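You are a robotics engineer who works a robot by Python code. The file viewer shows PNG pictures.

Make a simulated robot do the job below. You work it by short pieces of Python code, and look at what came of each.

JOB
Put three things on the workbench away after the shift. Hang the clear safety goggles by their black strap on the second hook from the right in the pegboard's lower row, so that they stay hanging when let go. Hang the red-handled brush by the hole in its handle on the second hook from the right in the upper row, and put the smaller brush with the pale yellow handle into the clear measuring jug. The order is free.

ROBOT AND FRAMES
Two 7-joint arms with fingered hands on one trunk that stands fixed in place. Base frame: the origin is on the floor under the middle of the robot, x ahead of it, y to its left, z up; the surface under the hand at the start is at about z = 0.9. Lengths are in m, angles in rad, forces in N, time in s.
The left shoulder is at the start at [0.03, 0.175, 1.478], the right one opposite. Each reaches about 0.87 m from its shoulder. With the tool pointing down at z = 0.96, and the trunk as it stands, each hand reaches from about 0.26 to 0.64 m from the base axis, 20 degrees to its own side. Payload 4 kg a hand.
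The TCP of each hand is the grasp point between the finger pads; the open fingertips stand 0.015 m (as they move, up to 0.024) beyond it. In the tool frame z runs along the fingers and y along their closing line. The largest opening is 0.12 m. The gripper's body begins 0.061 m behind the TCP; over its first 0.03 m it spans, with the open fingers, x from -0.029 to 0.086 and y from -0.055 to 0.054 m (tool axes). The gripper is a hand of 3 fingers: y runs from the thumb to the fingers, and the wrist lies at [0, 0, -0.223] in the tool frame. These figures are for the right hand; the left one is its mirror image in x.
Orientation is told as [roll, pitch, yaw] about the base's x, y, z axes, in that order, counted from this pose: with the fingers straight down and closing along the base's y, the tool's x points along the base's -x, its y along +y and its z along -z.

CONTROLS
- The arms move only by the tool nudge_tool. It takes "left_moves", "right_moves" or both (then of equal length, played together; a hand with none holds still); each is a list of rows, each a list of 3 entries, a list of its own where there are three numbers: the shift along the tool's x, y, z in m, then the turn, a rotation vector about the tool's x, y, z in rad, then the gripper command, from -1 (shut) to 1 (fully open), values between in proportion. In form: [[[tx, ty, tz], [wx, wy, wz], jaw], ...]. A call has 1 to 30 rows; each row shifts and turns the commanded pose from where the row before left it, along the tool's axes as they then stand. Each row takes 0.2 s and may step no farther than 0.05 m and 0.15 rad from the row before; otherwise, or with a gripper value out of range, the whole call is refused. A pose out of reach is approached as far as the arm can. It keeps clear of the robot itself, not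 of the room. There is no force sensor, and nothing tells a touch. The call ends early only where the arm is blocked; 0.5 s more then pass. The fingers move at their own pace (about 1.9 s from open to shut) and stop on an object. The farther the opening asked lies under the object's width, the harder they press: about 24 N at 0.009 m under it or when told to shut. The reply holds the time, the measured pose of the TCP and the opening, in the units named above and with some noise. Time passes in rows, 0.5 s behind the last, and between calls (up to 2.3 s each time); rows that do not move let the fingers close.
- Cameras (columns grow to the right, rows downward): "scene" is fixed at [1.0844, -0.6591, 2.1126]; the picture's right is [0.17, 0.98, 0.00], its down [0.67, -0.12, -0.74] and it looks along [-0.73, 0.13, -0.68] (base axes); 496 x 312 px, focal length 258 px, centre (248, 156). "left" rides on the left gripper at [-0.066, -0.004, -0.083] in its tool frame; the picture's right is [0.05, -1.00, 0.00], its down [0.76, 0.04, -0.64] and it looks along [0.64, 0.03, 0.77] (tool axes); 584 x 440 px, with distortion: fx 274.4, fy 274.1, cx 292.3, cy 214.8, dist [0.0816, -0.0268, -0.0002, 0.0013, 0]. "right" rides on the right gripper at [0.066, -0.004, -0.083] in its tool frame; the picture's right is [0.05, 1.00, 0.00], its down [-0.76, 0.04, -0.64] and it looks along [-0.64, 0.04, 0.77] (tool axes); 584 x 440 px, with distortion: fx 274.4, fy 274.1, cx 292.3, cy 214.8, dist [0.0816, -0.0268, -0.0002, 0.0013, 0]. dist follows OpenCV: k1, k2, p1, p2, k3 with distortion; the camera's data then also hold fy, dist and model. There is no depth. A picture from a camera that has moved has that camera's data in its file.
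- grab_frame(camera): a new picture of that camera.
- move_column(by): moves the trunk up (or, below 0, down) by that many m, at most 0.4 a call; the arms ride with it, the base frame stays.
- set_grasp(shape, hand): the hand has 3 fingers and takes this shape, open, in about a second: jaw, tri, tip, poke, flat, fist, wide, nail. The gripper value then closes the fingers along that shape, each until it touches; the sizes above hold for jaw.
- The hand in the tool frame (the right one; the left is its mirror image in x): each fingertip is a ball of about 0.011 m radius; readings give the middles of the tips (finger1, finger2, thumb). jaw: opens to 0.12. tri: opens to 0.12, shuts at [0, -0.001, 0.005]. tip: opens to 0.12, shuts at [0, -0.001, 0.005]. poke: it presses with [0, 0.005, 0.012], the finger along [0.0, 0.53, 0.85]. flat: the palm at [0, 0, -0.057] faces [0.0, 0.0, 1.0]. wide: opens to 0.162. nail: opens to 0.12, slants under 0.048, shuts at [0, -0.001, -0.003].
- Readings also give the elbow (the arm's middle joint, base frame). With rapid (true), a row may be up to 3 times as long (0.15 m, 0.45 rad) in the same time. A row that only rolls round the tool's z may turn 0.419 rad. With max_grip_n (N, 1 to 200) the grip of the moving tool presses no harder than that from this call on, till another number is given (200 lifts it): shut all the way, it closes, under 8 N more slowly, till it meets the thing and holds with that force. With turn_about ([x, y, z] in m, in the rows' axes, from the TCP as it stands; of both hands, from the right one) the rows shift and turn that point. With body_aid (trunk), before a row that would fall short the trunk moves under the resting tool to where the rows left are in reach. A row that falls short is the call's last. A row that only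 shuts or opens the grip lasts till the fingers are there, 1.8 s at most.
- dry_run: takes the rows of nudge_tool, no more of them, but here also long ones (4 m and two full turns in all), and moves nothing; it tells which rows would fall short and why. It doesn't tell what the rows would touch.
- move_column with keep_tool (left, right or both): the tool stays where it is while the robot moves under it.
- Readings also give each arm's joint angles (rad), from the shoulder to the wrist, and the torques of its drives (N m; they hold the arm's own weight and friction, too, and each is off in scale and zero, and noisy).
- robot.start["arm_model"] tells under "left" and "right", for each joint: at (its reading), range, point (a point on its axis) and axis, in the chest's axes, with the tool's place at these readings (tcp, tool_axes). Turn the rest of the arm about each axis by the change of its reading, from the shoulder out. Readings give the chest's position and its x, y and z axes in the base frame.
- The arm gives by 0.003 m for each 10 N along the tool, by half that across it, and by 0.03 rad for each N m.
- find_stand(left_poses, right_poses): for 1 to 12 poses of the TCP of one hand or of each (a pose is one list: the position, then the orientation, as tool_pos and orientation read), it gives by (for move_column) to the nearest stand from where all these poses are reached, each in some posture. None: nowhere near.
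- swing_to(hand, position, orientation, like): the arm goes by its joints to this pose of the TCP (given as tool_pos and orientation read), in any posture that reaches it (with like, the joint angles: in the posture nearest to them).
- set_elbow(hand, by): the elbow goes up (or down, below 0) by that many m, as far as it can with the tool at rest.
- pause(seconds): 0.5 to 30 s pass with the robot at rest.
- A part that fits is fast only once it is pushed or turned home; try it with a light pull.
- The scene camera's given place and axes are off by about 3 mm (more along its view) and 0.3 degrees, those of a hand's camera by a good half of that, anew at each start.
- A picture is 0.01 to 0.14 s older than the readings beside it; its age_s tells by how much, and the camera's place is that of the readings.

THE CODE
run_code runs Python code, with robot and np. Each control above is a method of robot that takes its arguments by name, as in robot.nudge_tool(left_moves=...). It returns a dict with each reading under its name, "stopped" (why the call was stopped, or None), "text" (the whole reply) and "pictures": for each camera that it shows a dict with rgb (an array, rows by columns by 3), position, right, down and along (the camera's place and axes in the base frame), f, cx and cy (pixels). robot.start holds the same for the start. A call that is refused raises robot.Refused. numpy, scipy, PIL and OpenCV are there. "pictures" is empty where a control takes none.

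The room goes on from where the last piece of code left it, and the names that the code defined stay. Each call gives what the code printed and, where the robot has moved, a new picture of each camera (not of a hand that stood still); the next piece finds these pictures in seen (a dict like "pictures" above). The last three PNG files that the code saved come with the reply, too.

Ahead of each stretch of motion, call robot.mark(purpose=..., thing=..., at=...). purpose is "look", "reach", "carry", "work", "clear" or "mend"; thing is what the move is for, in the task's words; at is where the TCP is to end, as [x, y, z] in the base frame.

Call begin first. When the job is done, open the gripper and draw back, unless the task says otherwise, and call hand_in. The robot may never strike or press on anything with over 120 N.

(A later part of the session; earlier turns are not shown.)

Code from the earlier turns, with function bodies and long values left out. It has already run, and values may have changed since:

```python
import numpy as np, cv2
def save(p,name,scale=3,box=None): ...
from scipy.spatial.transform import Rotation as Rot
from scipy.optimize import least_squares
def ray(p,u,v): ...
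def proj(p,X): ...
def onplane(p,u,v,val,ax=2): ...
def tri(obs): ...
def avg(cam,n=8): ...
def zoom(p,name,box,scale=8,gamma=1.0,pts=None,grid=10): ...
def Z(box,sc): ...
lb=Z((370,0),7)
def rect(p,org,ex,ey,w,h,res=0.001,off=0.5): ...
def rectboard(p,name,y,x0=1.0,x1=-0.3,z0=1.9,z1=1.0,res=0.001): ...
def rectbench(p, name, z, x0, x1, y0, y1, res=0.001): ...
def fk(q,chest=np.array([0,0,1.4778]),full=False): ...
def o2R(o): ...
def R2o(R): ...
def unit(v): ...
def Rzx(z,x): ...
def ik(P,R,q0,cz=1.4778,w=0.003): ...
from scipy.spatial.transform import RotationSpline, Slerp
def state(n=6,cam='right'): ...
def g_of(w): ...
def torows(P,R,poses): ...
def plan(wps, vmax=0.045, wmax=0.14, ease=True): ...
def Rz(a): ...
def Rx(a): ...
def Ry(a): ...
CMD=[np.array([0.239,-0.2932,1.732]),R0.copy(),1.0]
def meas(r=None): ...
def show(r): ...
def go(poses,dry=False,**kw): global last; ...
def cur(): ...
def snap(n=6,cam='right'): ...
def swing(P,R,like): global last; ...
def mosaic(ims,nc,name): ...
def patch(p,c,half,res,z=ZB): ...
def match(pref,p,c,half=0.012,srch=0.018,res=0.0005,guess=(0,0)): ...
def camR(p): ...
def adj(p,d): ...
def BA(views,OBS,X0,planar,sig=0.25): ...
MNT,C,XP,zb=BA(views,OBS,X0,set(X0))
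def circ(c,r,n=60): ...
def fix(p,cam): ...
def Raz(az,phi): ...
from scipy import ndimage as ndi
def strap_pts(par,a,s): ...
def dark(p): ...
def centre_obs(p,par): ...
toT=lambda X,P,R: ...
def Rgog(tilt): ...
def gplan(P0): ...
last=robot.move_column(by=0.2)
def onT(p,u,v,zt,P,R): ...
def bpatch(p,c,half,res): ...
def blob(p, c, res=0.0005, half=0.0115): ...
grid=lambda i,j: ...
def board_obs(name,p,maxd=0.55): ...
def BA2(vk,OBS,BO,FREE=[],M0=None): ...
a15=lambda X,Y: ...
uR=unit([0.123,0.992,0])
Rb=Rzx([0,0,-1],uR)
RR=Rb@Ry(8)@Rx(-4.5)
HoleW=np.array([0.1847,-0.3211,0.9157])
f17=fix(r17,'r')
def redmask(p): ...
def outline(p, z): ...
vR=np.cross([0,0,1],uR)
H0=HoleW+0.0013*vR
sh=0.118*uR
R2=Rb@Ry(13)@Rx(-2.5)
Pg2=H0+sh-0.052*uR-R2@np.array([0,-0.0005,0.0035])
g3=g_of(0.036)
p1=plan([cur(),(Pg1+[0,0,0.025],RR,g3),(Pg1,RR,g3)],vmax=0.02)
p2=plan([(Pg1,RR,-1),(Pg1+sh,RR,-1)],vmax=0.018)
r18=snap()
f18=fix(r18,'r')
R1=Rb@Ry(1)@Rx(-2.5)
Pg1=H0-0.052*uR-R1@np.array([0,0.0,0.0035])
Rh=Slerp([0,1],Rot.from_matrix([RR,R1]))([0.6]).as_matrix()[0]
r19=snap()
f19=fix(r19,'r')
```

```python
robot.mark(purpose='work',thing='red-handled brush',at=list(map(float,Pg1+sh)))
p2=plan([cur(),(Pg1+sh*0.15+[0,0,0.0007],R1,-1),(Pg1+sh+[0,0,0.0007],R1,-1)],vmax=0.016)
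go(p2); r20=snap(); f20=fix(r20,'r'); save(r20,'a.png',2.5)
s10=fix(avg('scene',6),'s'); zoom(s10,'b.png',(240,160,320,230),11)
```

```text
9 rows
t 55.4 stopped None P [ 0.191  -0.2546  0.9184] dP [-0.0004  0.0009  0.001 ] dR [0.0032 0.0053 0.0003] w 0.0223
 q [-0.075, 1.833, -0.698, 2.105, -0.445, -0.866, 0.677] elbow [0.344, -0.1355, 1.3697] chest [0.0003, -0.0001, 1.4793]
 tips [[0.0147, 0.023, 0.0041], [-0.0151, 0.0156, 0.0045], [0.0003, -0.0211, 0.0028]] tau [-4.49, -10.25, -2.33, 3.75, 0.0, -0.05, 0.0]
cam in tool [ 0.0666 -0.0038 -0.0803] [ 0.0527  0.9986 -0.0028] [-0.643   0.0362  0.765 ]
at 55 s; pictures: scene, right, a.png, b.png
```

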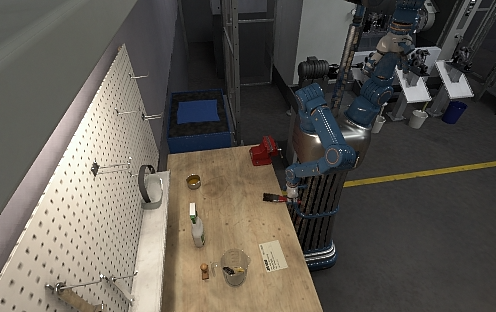

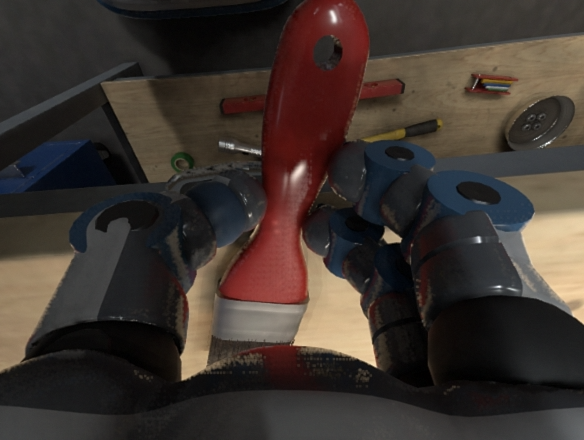

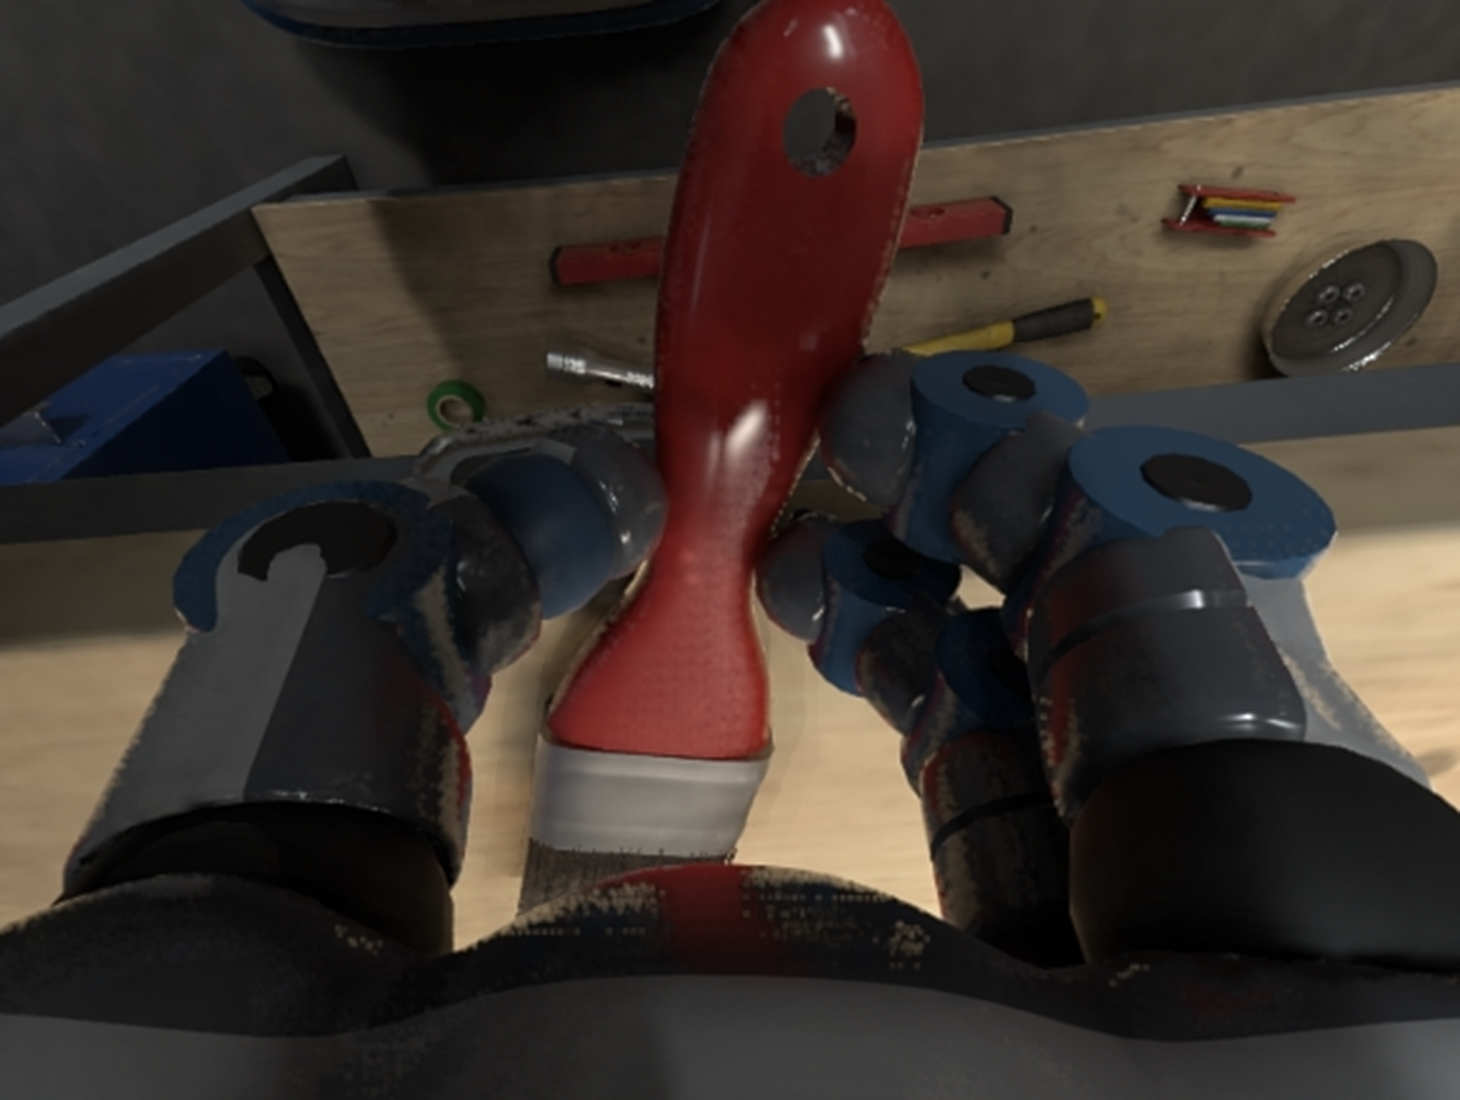

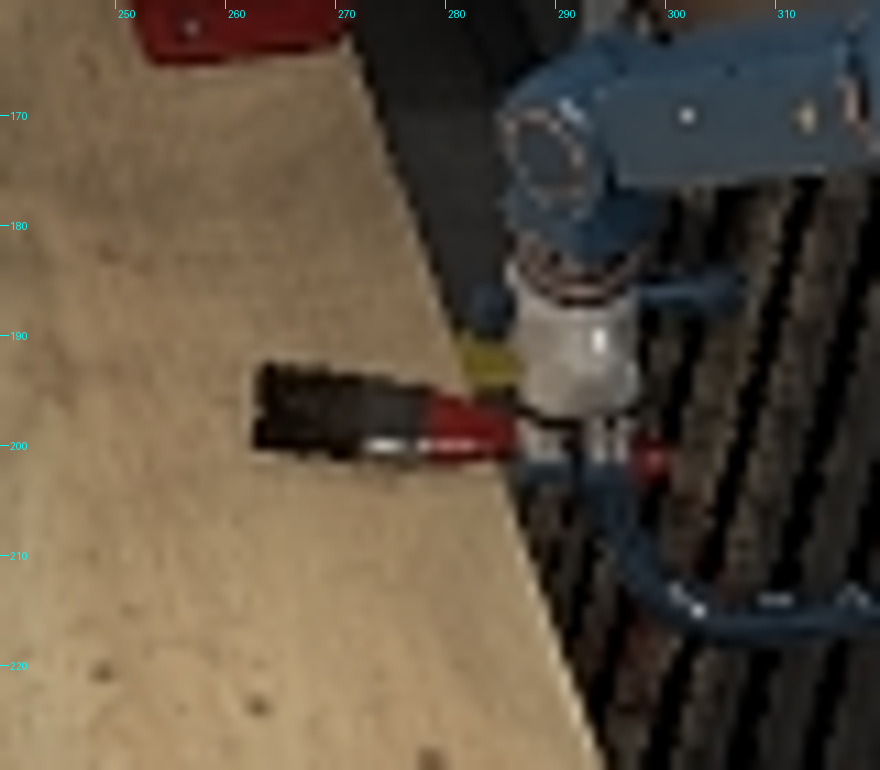

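```python
mosaic([zoom(r20,None,(305,25,350,80),16,gamma=.55),zoom(r19,None,(272,25,317,80),16,gamma=.55)],2,'a.png')
rectbench(f20,'b.png',0.906,0.13,0.25,-0.40,-0.17,res=0.0002)
rectbench(s10,'c.png',0.906,0.11,0.27,-0.45,-0.17,res=0.0004)
print('edge',onplane(f20,20,217,0.8995),onplane(f20,570,172,0.8995))
```

```text
edge [ 0.0743 -0.2589  0.8995] [ 0.3057 -0.2596  0.8995]
at 55 s; pictures: a.png, b.png, c.png
```

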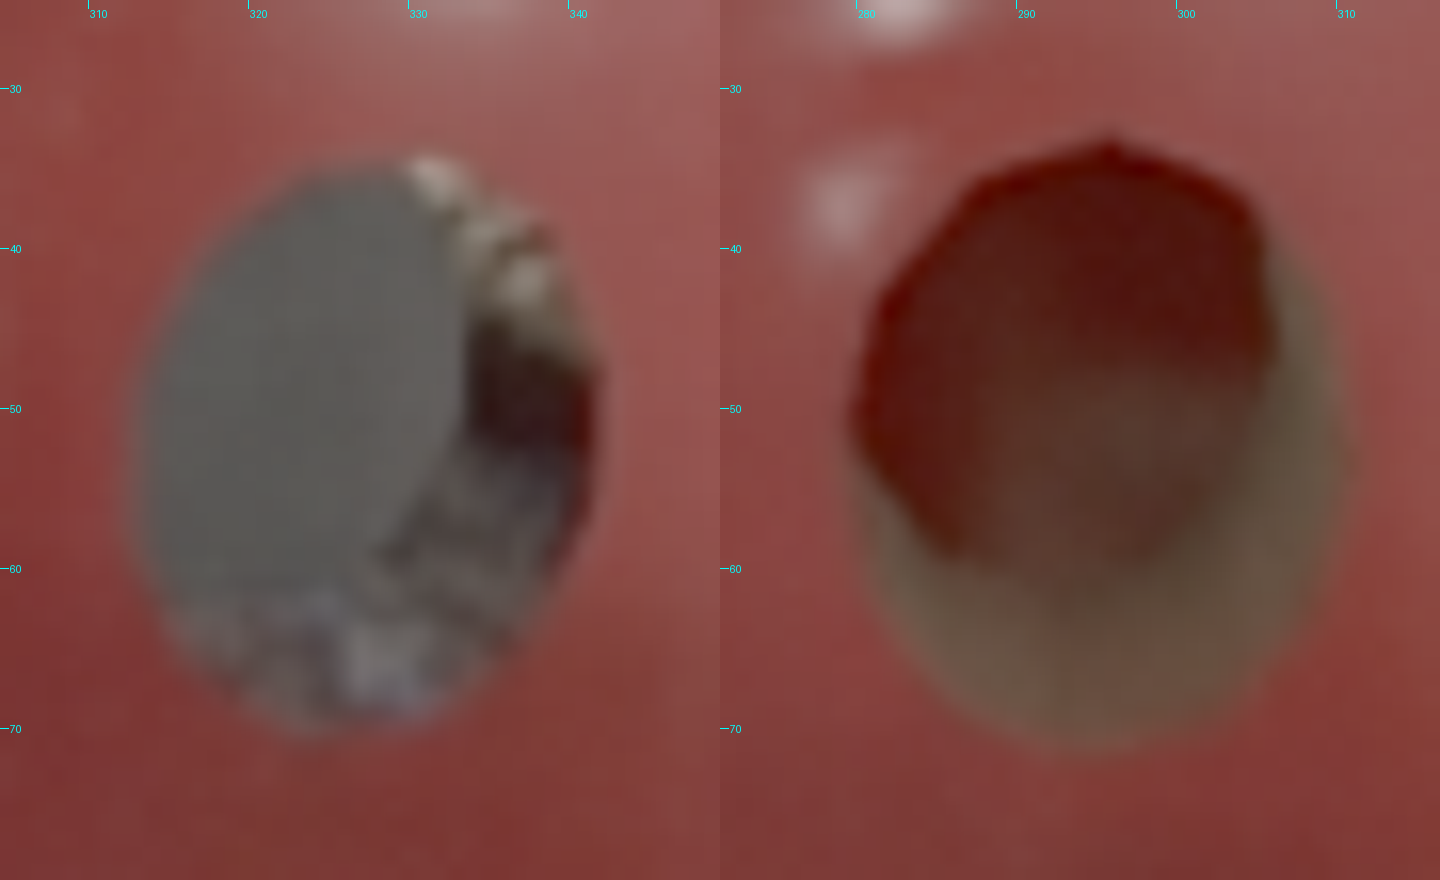

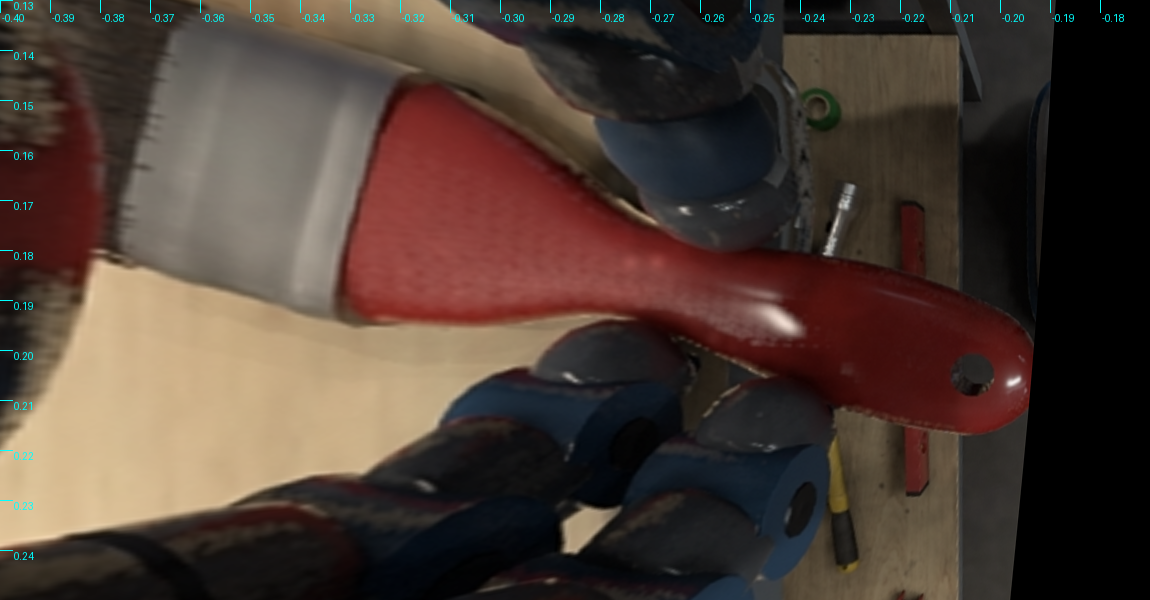

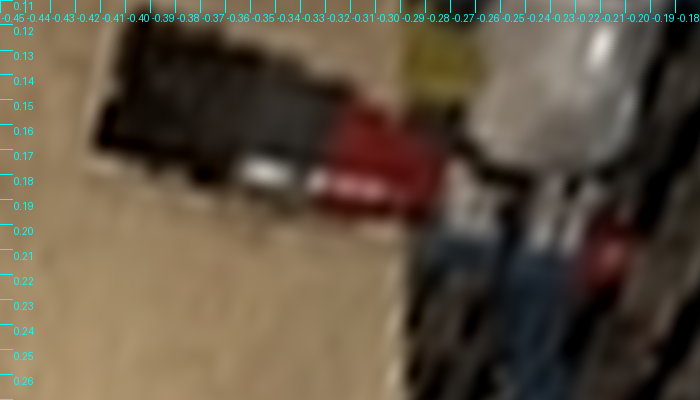

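```python
print('edge',onplane(f20,20,256,0.8995),onplane(f20,560,212,0.8995))
# --- brush model: origin bore centre on the mid-plane, X toward the handle's end, Z out of the top face
def redness(a): 
    a=a.astype(float);return (a[...,0]-a[...,1])/(a[...,0]+a[...,1]+10)
# outline from r17 (seen from straight above)
res=0.0001;ZM=0.906
org=np.r_[HoleW[:2],ZM]-0.125*uR-0.035*vR
a=rect(f17,org,uR,vR,0.15,0.07,res); m=ndi.binary_fill_holes(ndi.gaussian_filter(redness(a),2)>0.25)
ss=[];mid=[];hw=[]
for i in range(150,1500,10):
    j=np.where(m[:,i])[0]
    if len(j)>5: ss.append((i+.5)*res-0.125);mid.append((j[0]+j[-1]+1)/2*res-0.035);hw.append((j[-1]+1-j[0])/2*res)
ss,mid,hw=map(np.array,(ss,mid,hw)); cf=np.polyfit(ss,mid,1); print('axis',cf)
hw=ndi.gaussian_filter1d(hw,1,mode='nearest')
print(np.c_[ss,hw][::6].T*1e3)
def rimfit(p,pts,z):
    X=np.array([onplane(p,u,v,z) for u,v in pts])[:,:2]
    s=least_squares(lambda c:np.linalg.norm(X-c[:2],axis=1)-c[2],np.r_[X.mean(0),0.004]);return s.x,s.fun.std()
q17=Z((250,0),14);q19=lambda X,Y:((X-720)/16+272,Y/16+25);q20=Z((305,25),16)
top17=[q17(*t) for t in ((455,400),(520,420),(570,480),(581,545),(560,620),(480,675),(410,655),(368,590),(360,520),(390,440))]
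top19=[q19(*t) for t in ((1110,135),(1245,195),(1325,310),(1352,460),(1310,600),(1220,720),(1085,757),(950,705),(870,590),(850,420),(880,290),(975,185))]
bot19=[q19(*t) for t in ((1265,240),(1280,350),(1250,470),(1180,565),(1075,605),(955,560),(870,460))]
top20=[q20(*t) for t in ((425,155),(545,225),(602,370),(585,530),(520,650),(420,725),(305,738),(190,670),(130,540),(135,400),(200,255),(310,175))]
bot20=[q20(*t) for t in ((425,205),(465,310),(465,420),(380,550),(270,595),(160,560))]
for z in (0.910,0.912,0.914): print(z,rimfit(f17,top17,z),rimfit(f19,top19,z),rimfit(f20,top20,z))
for z in (0.897,0.900,0.903): print('bot',z,rimfit(f19,bot19,z),rimfit(f20,bot20,z))
```

```text
edge [ 0.0589 -0.2814  0.8995] [ 0.313  -0.2816  0.8995]
axis [-0.0122  0.0009]
[[-109.95   -103.95    -97.95    -91.95    -85.95    -79.95    -73.95    -67.95    -61.95    -55.95    -49.95    -43.95    -37.95    -31.95    -25.95
   -19.95    -13.95     -7.95     -1.95      4.05     10.05  ]
 [  22.6472   21.3316   19.5878   17.202    14.4438   11.9445   10.2398    9.8211   10.1532   10.835    11.6821   12.565    13.55     14.4498   15.0495
    15.2968   15.1995   14.7843   13.9966   12.735     8.5326]]
0.91 (array([ 0.1841, -0.3208,  0.0043]), np.float64(3.9394610151006694e-05)) (array([ 0.1801, -0.3203,  0.0045]), np.float64(7.623948348335761e-05)) (array([ 0.2044, -0.2049,  0.0042]), np.float64(6.137152171418713e-05))
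0.912 (array([ 0.184 , -0.3208,  0.0043]), np.float64(3.8960104864872746e-05)) (array([ 0.18  , -0.32  ,  0.0044]), np.float64(7.45384289148753e-05)) (array([ 0.2041, -0.2045,  0.0041]), np.float64(5.998831038164421e-05))
0.914 (array([ 0.1839, -0.3208,  0.0042]), np.float64(3.8525599578737145e-05)) (array([ 0.1799, -0.3196,  0.0043]), np.float64(7.2837374346402e-05)) (array([ 0.2039, -0.2042,  0.004 ]), np.float64(5.8605099049105376e-05))
bot 0.897 (array([ 0.18  , -0.3206,  0.0043]), np.float64(5.454096735430706e-05)) (array([ 0.2045, -0.2056,  0.0038]), np.float64(4.2429412269417074e-05))
bot 0.9 (array([ 0.1799, -0.3202,  0.0041]), np.float64(5.2946791178825496e-05)) (array([ 0.2042, -0.2051,  0.0036]), np.float64(4.1178271438336154e-05))
bot 0.903 (array([ 0.1799, -0.3197,  0.004 ]), np.float64(5.135261500333312e-05)) (array([ 0.2038, -0.2046,  0.0035]), np.float64(3.9927130607258724e-05))
at 55 s; pictures: none, as the robot has not moved
```

```python
P0,R0_,_=cur()
go([(P0+np.array([0,-0.004,-0.0005])*s,Rz(16*s)@R0_,-1) for s in (0.25,0.6,0.88,1)])
r21=snap(); f21=fix(r21,'r'); save(r21,'a.png',2.5)
rectbench(f21,'b.png',0.906,0.13,0.25,-0.40,-0.17,res=0.0002)
```

```text
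4 rows
t 57.2 stopped None P [ 0.1905 -0.2577  0.9167] dP [-0.0009  0.0018 -0.0002] dR [-0.0002  0.0047 -0.008 ] w 0.0211
 q [-0.056, 1.824, -0.709, 2.1, -0.48, -0.862, 0.412] elbow [0.3469, -0.1443, 1.3707] chest [-0.0001, 0.0012, 1.4779]
 tips [[0.0147, 0.023, 0.0041], [-0.0144, 0.0145, 0.0044], [-0.0007, -0.0197, 0.0023]] tau [-4.16, -10.26, -2.85, 3.07, 0.05, -0.12, -0.05]
cam in tool [ 0.0653 -0.0041 -0.0834] [0.0541 0.9986 0.0003] [-0.6428  0.0346  0.7653]
at 57 s; pictures: scene, right, a.png, b.png
```

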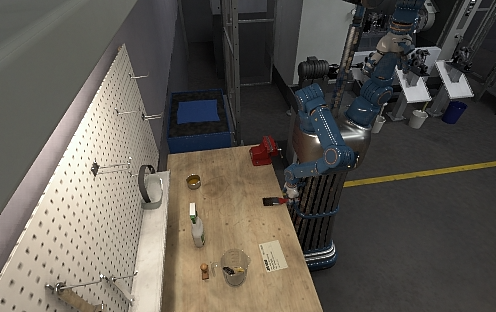

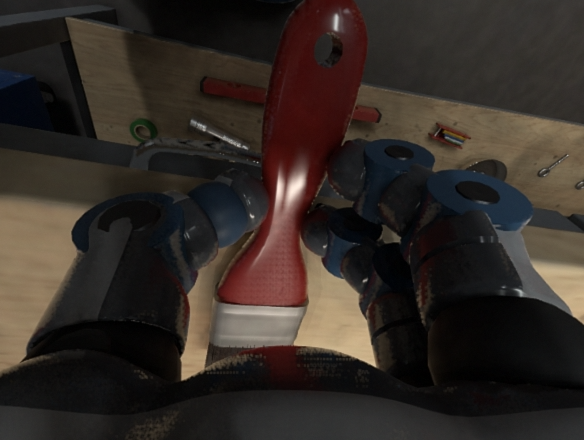

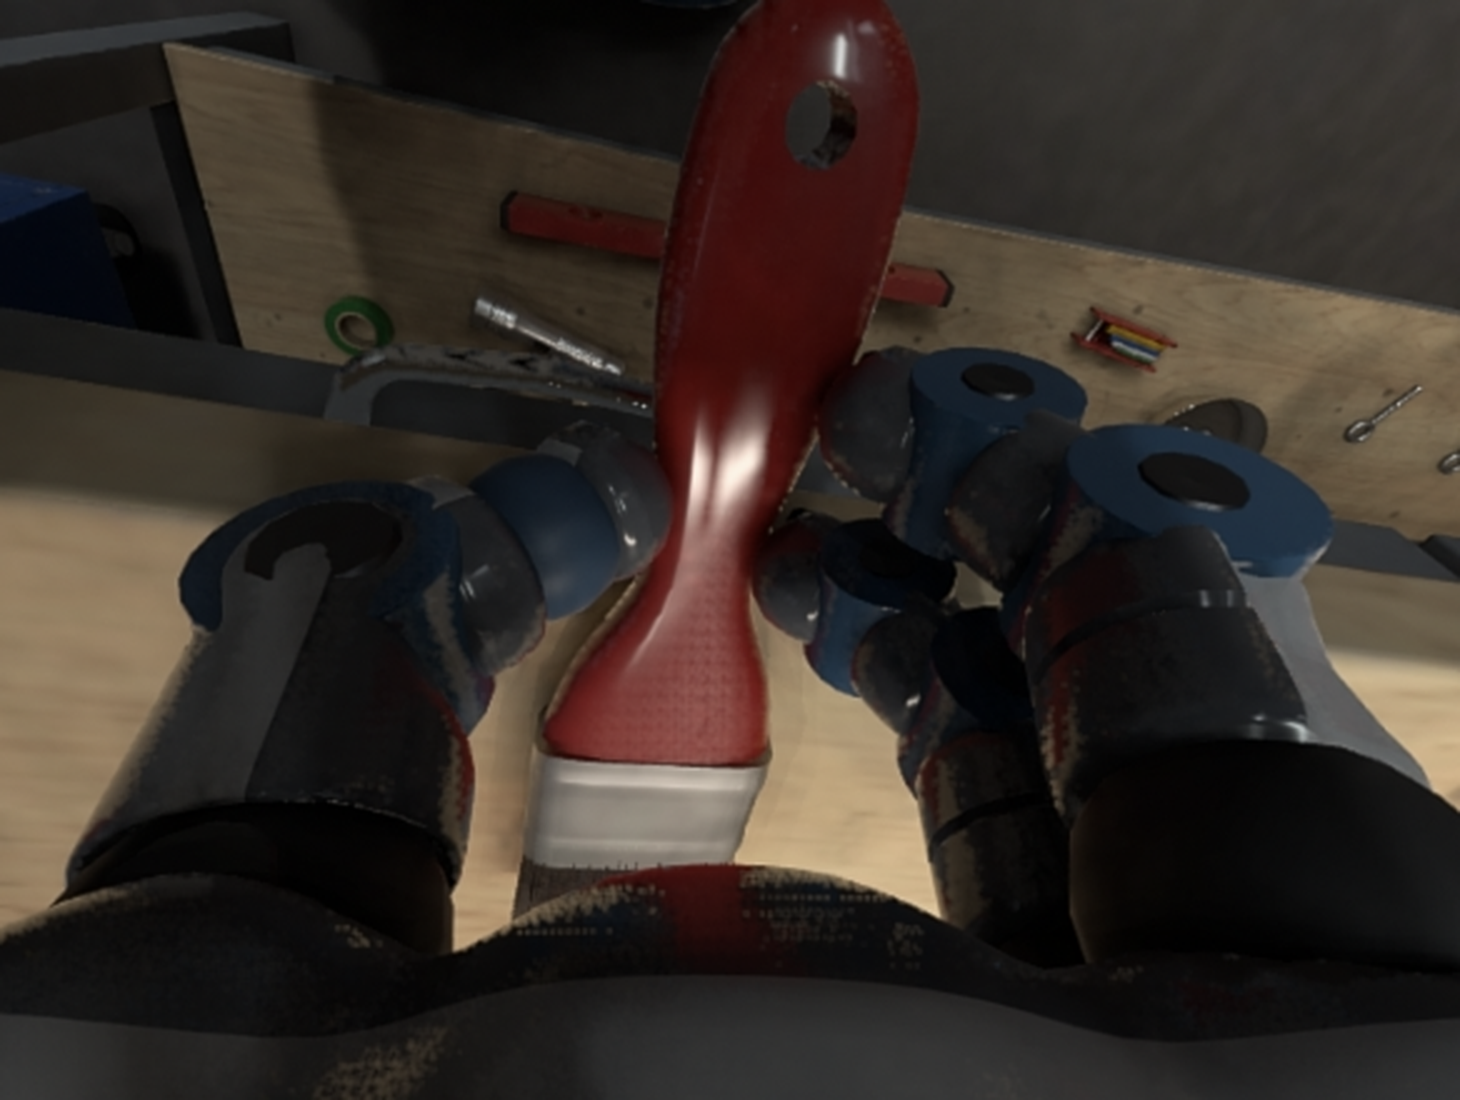

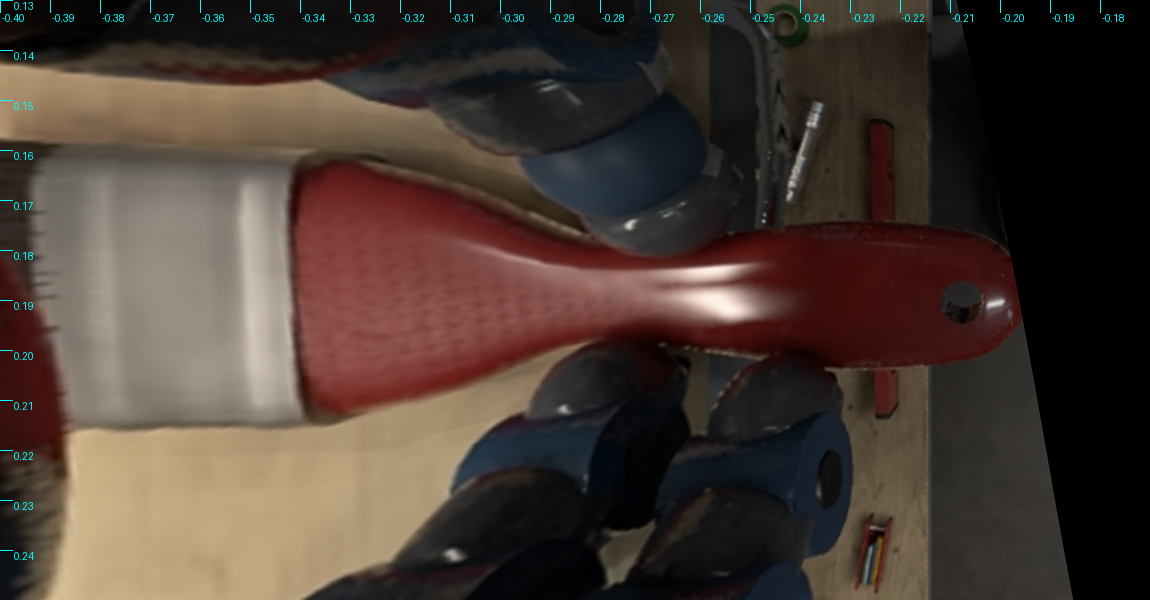

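```python
from scipy.interpolate import interp1d
HW=interp1d(ss,hw); RB=0.00425; TH=0.0062; SF=[-0.1185]
def model_pts():
    pts=[];nrm=[];kind=[]
    for s_ in np.r_[np.arange(-0.106,-0.075,0.002),np.arange(-0.074,0.009,0.002)]:
        d=(HW(s_+0.0007)-HW(s_-0.0007))/0.0014
        for sg in (1,-1): pts.append([s_,sg*HW(s_),0]);nrm.append(unit([-d,sg,0]));kind.append(0)
    for a in np.radians(np.arange(0,360,15)):
        pts.append([RB*np.cos(a),RB*np.sin(a),TH]);nrm.append([-np.cos(a),-np.sin(a),0]);kind.append(1)
    for y in np.linspace(-0.016,0.016,13): pts.append([SF[0],y,0.0068]);nrm.append([-1,0,0]);kind.append(2)
    return np.array(pts),np.array(nrm,float),np.array(kind)
def fitbrush(p,Pb,Rb_,srch=(8,4,2.5,2.5),verbose=True,name=None,box=(190,0,400,350)):
    pts,nrm,kind=model_pts(); red=ndi.gaussian_filter(redness(p['rgb']),0.7)
    for sr in srch:
        X=Pb+pts@Rb_.T;uv=proj(p,X);n=proj(p,X+1e-4*nrm@Rb_.T)-uv;n/=np.linalg.norm(n,axis=1)[:,None]
        t=np.arange(-sr-1,sr+1.01,0.25);use=[];tg=[]
        for i in range(len(pts)):
            q=uv[i]+t[:,None]*n[i]-.5
            if q.min()<1 or q[:,1].max()>343 or q[:,0].max()>582: continue
            v=ndi.map_coordinates(red,[q[:,1],q[:,0]],order=1);g=v[:-8]-v[8:];j=g.argmax()
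            if g[j]<0.10 or j==0 or j==len(g)-1: continue
            w=np.clip(g-0.6*g[j],0,None)*(abs(np.arange(len(g))-j)<6)
            use.append(i);tg.append(uv[i]+n[i]*(w@t[4:-4])/w.sum())
        use=np.array(use);tg=np.array(tg)
        f=lambda x:np.r_[((proj(p,Pb+x[:3]+pts[use]@(Rb_@Rot.from_rotvec(x[3:]).as_matrix()).T)-tg)*n[use]).sum(1),x[3:]*0.5]
        s=least_squares(f,np.zeros(6),loss='cauchy',f_scale=0.4,x_scale=[.001]*3+[.01]*3);Pb=Pb+s.x[:3];Rb_=Rb_@Rot.from_rotvec(s.x[3:]).as_matrix()
    e=s.fun[:-3]
    if verbose: print(' n',[int((kind[use]==k).sum()) for k in range(3)],'med|e|',np.median(abs(e)).round(2),'by kind',[np.median(e[kind[use]==k]).round(2) for k in range(3)])
    if name is not None:
        a=np.radians(np.arange(0,360,30));bot=np.c_[RB*np.cos(a),RB*np.sin(a),-TH+0*a]
        im=zoom(p,name or None,box,3.5,gamma=.6,pts=proj(p,Pb+np.r_[pts,bot]@Rb_.T)-.5); return Pb,Rb_,im
    return Pb,Rb_
def Bw(az): return Rz(az)
out={}
for k,p_,P_,az in (('17',f17,[0.184,-0.3208,0.906],82.2),('18',f18,[0.183,-0.3208,0.906],82.2),('19',f19,[0.180,-0.320,0.907],82.2),('20',f20,[0.2043,-0.2048,0.903],74),('21',f21,[0.189,-0.2075,0.902],89)):
    Pb,Rb_,im=fitbrush(p_,np.array(P_),Bw(az),srch=(10,6,3,2.5),name=''); out[k]=(Pb,Rb_,im)
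    print(k,Pb,Rot.from_matrix(Rb_).as_euler('ZYX',degrees=True))
mosaic([out[k][2] for k in ('19','21')],2,'a.png')
```

```text
n [116, 7, 13] med|e| 0.11 by kind [np.float64(0.06), np.float64(-0.17), np.float64(0.05)]
17 [ 0.1839 -0.3211  0.9034] [82.3395  0.6562 -0.0747]
 n [82, 15, 13] med|e| 0.36 by kind [np.float64(0.2), np.float64(-0.27), np.float64(-0.02)]
18 [ 0.1837 -0.3208  0.9048] [81.7562  1.0198 -0.2863]
 n [96, 16, 13] med|e| 0.37 by kind [np.float64(0.46), np.float64(0.05), np.float64(0.01)]
19 [ 0.1799 -0.3202  0.9056] [83.9468  0.4931  1.1609]
 n [86, 23, 13] med|e| 0.3 by kind [np.float64(0.12), np.float64(0.01), np.float64(-0.0)]
20 [ 0.2049 -0.2058  0.9   ] [72.7403  2.6664 -0.0487]
 n [99, 19, 0] med|e| 0.38 by kind [np.float64(0.28), np.float64(0.12), np.float64(nan)]
21 [ 0.1904 -0.2085  0.8989] [88.0302  7.4553  1.423 ]
at 57 s; pictures: a.png
```

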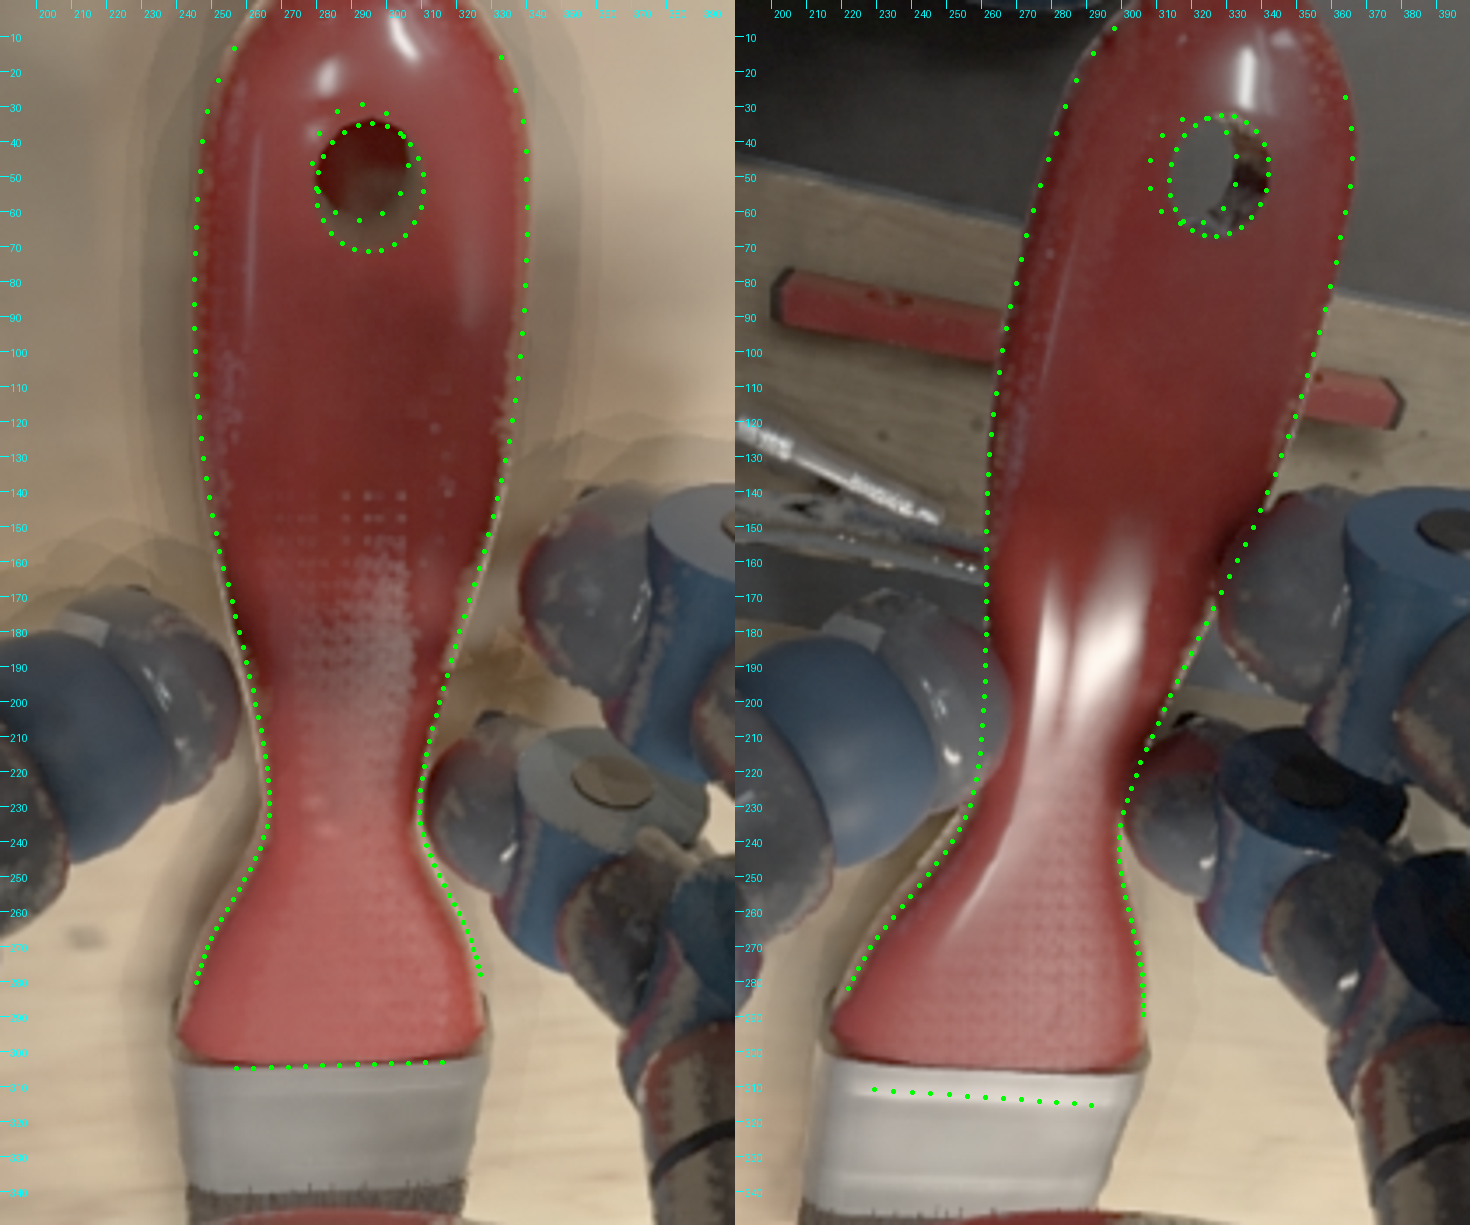

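```python
robot.mark(purpose='reach',thing='red-handled brush',at=[0.189,-0.254,0.909])
go([(CMD[0],CMD[1],g_of(0.036))])
r22=snap(); f22=fix(r22,'r')
Pb,Rb_,im=fitbrush(f22,np.array([0.189,-0.2075,0.905]),Bw(88.5),srch=(12,8,3,2.5),name='a.png')
print(Pb,Rot.from_matrix(Rb_).as_euler('ZYX',degrees=True))
```

```text
1 rows
t 58.4 stopped None P [ 0.1917 -0.2583  0.9161] dP [ 0.0003  0.0012 -0.0008] dR [-0.0002  0.0047 -0.006 ] w 0.0368
 q [-0.056, 1.824, -0.709, 2.098, -0.48, -0.862, 0.412] elbow [0.348, -0.1437, 1.3724] chest [0.0, 0.0011, 1.4779]
 tips [[0.0151, 0.0297, 0.0047], [-0.0148, 0.0274, 0.0047], [-0.0004, -0.0306, 0.0023]] tau [-4.05, -10.49, -2.83, 3.74, -0.05, -0.12, 0.0]
cam in tool [ 0.0664 -0.0045 -0.0825] [0.0532 0.9985 0.0006] [-0.6419  0.0336  0.7661]
 n [97, 22, 13] med|e| 0.4 by kind [np.float64(0.23), np.float64(0.02), np.float64(-0.03)]
[ 0.1911 -0.2075  0.9029] [88.6952  1.8656  1.3326]
at 58 s; pictures: scene, right, a.png
```

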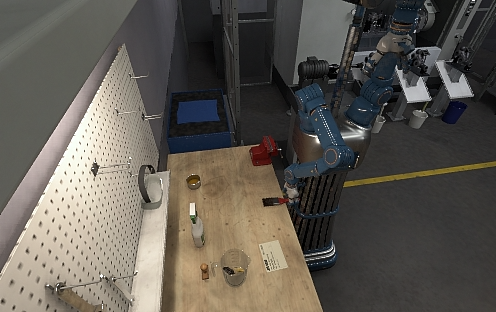

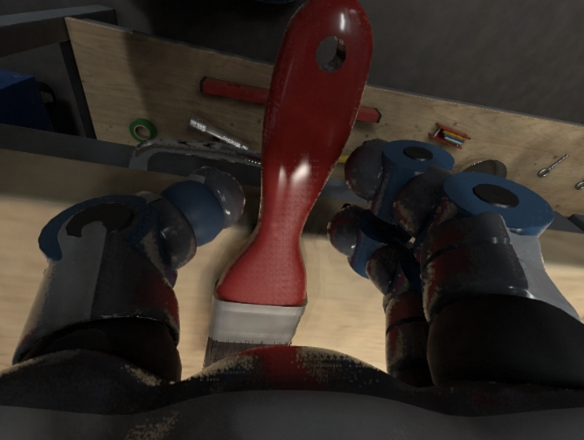

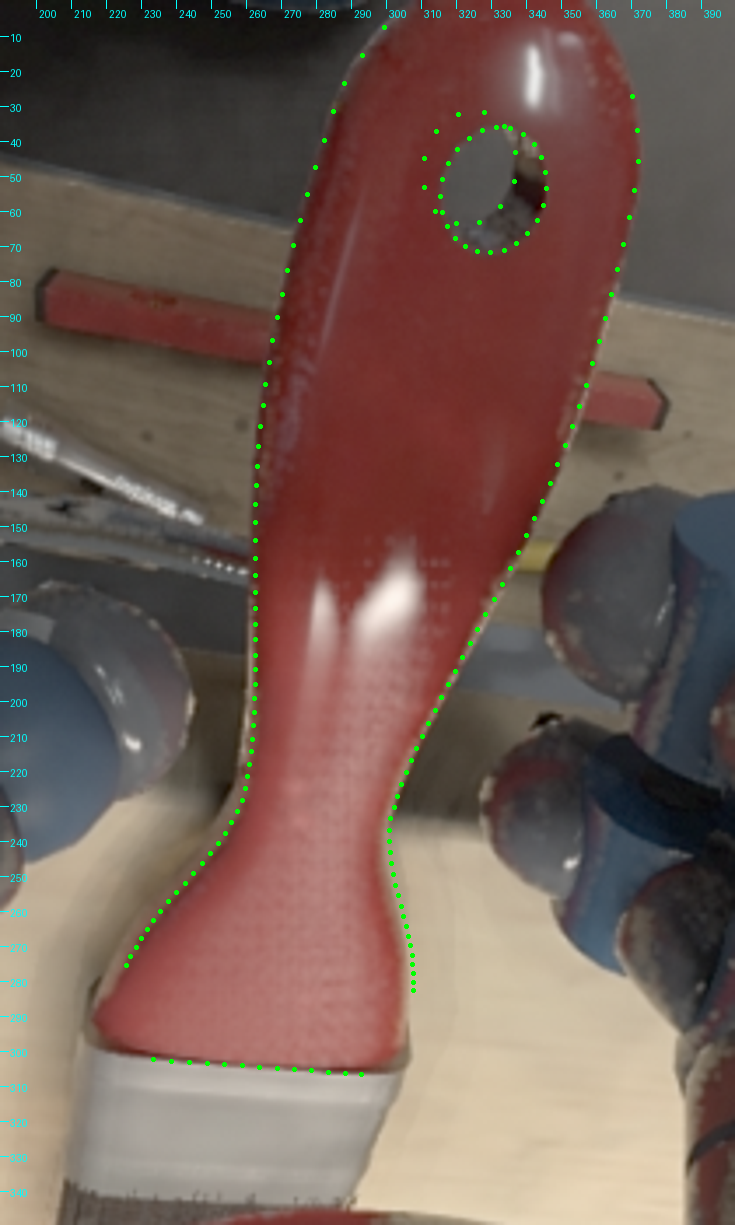

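```python
print('edge',onplane(f22,315,235,0.8995),onplane(f22,20,199,0.8995))
uB=np.array([np.cos(np.radians(88.7)),np.sin(np.radians(88.7)),0])
R2=Rzx([0,0,-1],uB)@Ry(13.5)@Rx(-2.6)
cen=np.r_[(Pb-0.046*uB)[:2],0.9045]
Pg2=cen-R2@np.array([0,-0.0008,0.0035])-np.array([0,0.001,-0.0003]); print(Pg2)
print(Pg2+np.array([[0.015,0.025,0.0042],[-0.015,0.021,0.0046],[0,-0.023,0.0025]])@R2.T)
P0,R0_,g0=cur(); sl=Slerp([0,1],Rot.from_matrix([R0_,R2]))
go([(P0+(Pg2-P0)*np.array([s,s,s2]),sl([s]).as_matrix()[0],g0) for s,s2 in ((0.3,0.05),(0.65,0.35),(0.9,0.75),(1,1))],max_grip_n=200)
r23=snap(); f23=fix(r23,'r')
Pb,Rb_,im=fitbrush(f23,Pb,Rb_,srch=(8,5,3,2.5),name='a.png')
print(Pb,Rot.from_matrix(Rb_).as_euler('ZYX',degrees=True))
def tips_in_brush(p,Pb,Rb_):
    # hand pose from the camera itself, so that the reading noise cancels
    Cn=np.stack([unit([0.0540,0.9985,0.0002]),np.cross(unit([-0.6425,0.0345,0.7655]),unit([0.0540,0.9985,0.0002])),unit([-0.6425,0.0345,0.7655])],1)
    Cn=Rot.from_matrix(Cn).as_matrix();Rt=camR(p)@Cn.T;Pt=p['position']-Rt@np.array([0.0661,-0.0032,-0.0826])
    return Pt,Rt,(Pt+p['tips']@Rt.T-Pb)@Rb_
print(tips_in_brush(r23,Pb,Rb_)[2]*1e3)
```

```text
edge [ 0.2075 -0.2843  0.8995] [ 0.0829 -0.284   0.8995]
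[ 0.1907 -0.2553  0.9082]
[[ 0.2162 -0.2406  0.9088]
 [ 0.2115 -0.2695  0.9012]
 [ 0.1678 -0.254   0.9048]]
4 rows
t 59.5 stopped None P [ 0.1898 -0.2557  0.9075] dP [-0.0009 -0.0004 -0.0007] dR [-0.0005  0.0072  0.0002] w 0.0362
 q [0.19, 1.73, -0.696, 2.005, -0.782, -0.873, 0.569] elbow [0.3434, -0.2274, 1.3743] chest [0.0, 0.0009, 1.4779]
 tips [[0.0151, 0.0297, 0.0047], [-0.0148, 0.028, 0.0044], [-0.0004, -0.0306, 0.0023]] tau [-4.13, -11.38, -2.56, 3.2, -0.3, -0.19, 0.05]
cam in tool [ 0.0679 -0.0042 -0.0823] [ 0.0512  0.9987 -0.0015] [-0.643   0.0341  0.7651]
 n [96, 20, 0] med|e| 0.32 by kind [np.float64(0.12), np.float64(-0.23), np.float64(nan)]
[ 0.1909 -0.2071  0.9044] [88.3988  1.2334  3.9649]
[[-31.3666 -28.8257   4.568 ]
 [-60.3521 -27.651   -2.8784]
 [-46.4199  31.0964  -3.4835]]
at 60 s; pictures: scene, right, a.png
```

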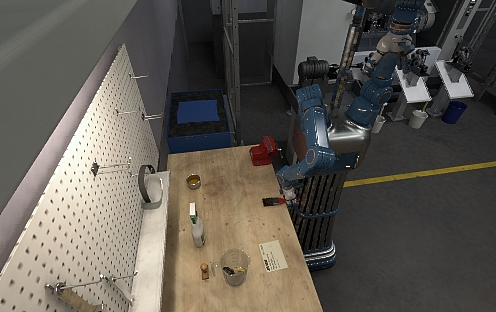

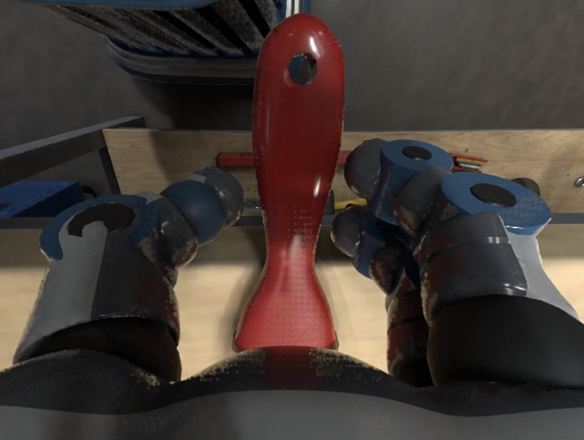

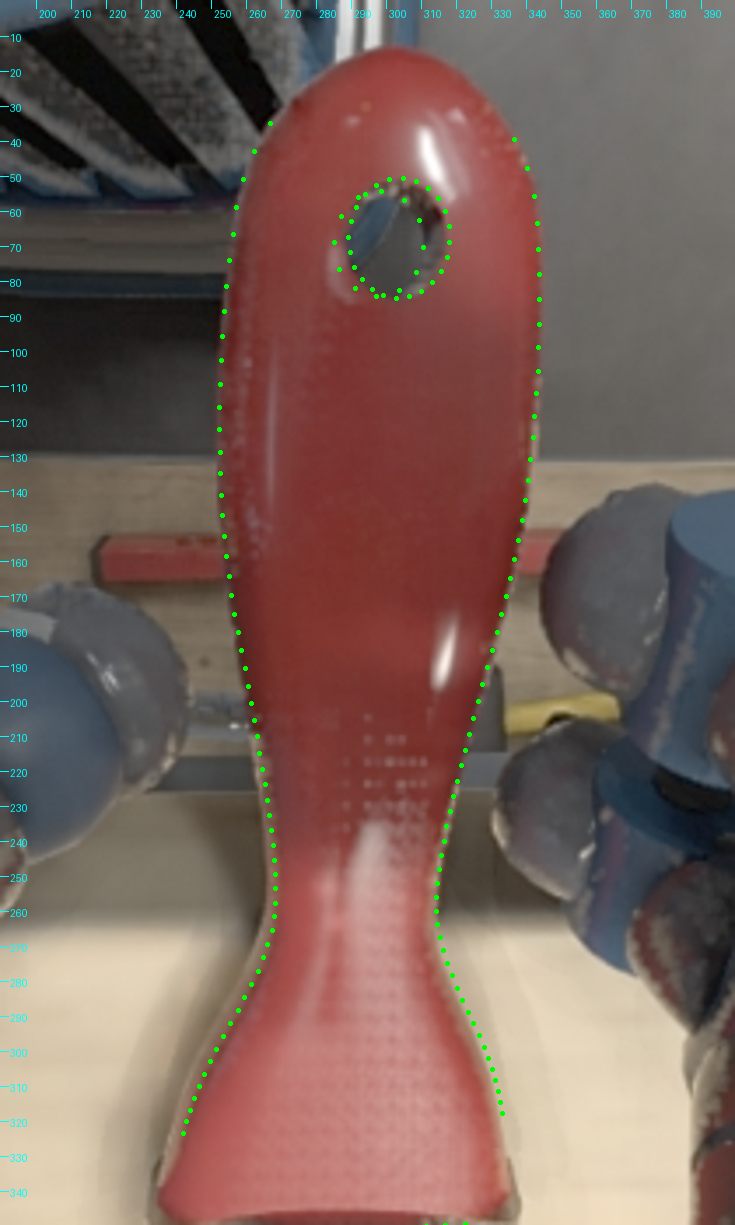

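```python
Pg2=CMD[0]+[0,0,0.0005]
go([(Pg2,R2,g_of(0.028)),(Pg2,R2,-1)])
r24=snap(); f24=fix(r24,'r')
Pb,Rb_,im=fitbrush(f24,Pb,Rb_,srch=(12,6,3,2.5),name='a.png')
print(Pb,Rot.from_matrix(Rb_).as_euler('ZYX',degrees=True))
print(tips_in_brush(r24,Pb,Rb_)[2]*1e3)
```

```text
2 rows
t 61.0 stopped None P [ 0.1908 -0.2542  0.9084] dP [ 0.0001  0.0011 -0.0003] dR [-0.0005  0.0052  0.0017] w 0.0289
 q [0.188, 1.728, -0.696, 2.007, -0.782, -0.874, 0.567] elbow [0.3467, -0.2282, 1.3741] chest [0.0, 0.001, 1.4779]
 tips [[0.0159, 0.0219, 0.0047], [-0.0159, 0.0197, 0.0026], [0.0002, -0.0225, 0.0003]] tau [-3.96, -10.85, -2.61, 2.95, -0.27, -0.25, -0.01]
cam in tool [ 0.0672 -0.0036 -0.0824] [ 0.0534  0.9986 -0.0004] [-0.6439  0.0348  0.7643]
 n [93, 18, 0] med|e| 0.28 by kind [np.float64(0.02), np.float64(-0.15), np.float64(nan)]
[ 0.189  -0.2063  0.9049] [92.0917  1.8635  3.549 ]
[[-31.9868 -22.5247   3.95  ]
 [-63.0069 -18.7866  -2.7031]
 [-45.1466  22.6986  -0.3951]]
at 61 s; pictures: scene, right, a.png
```

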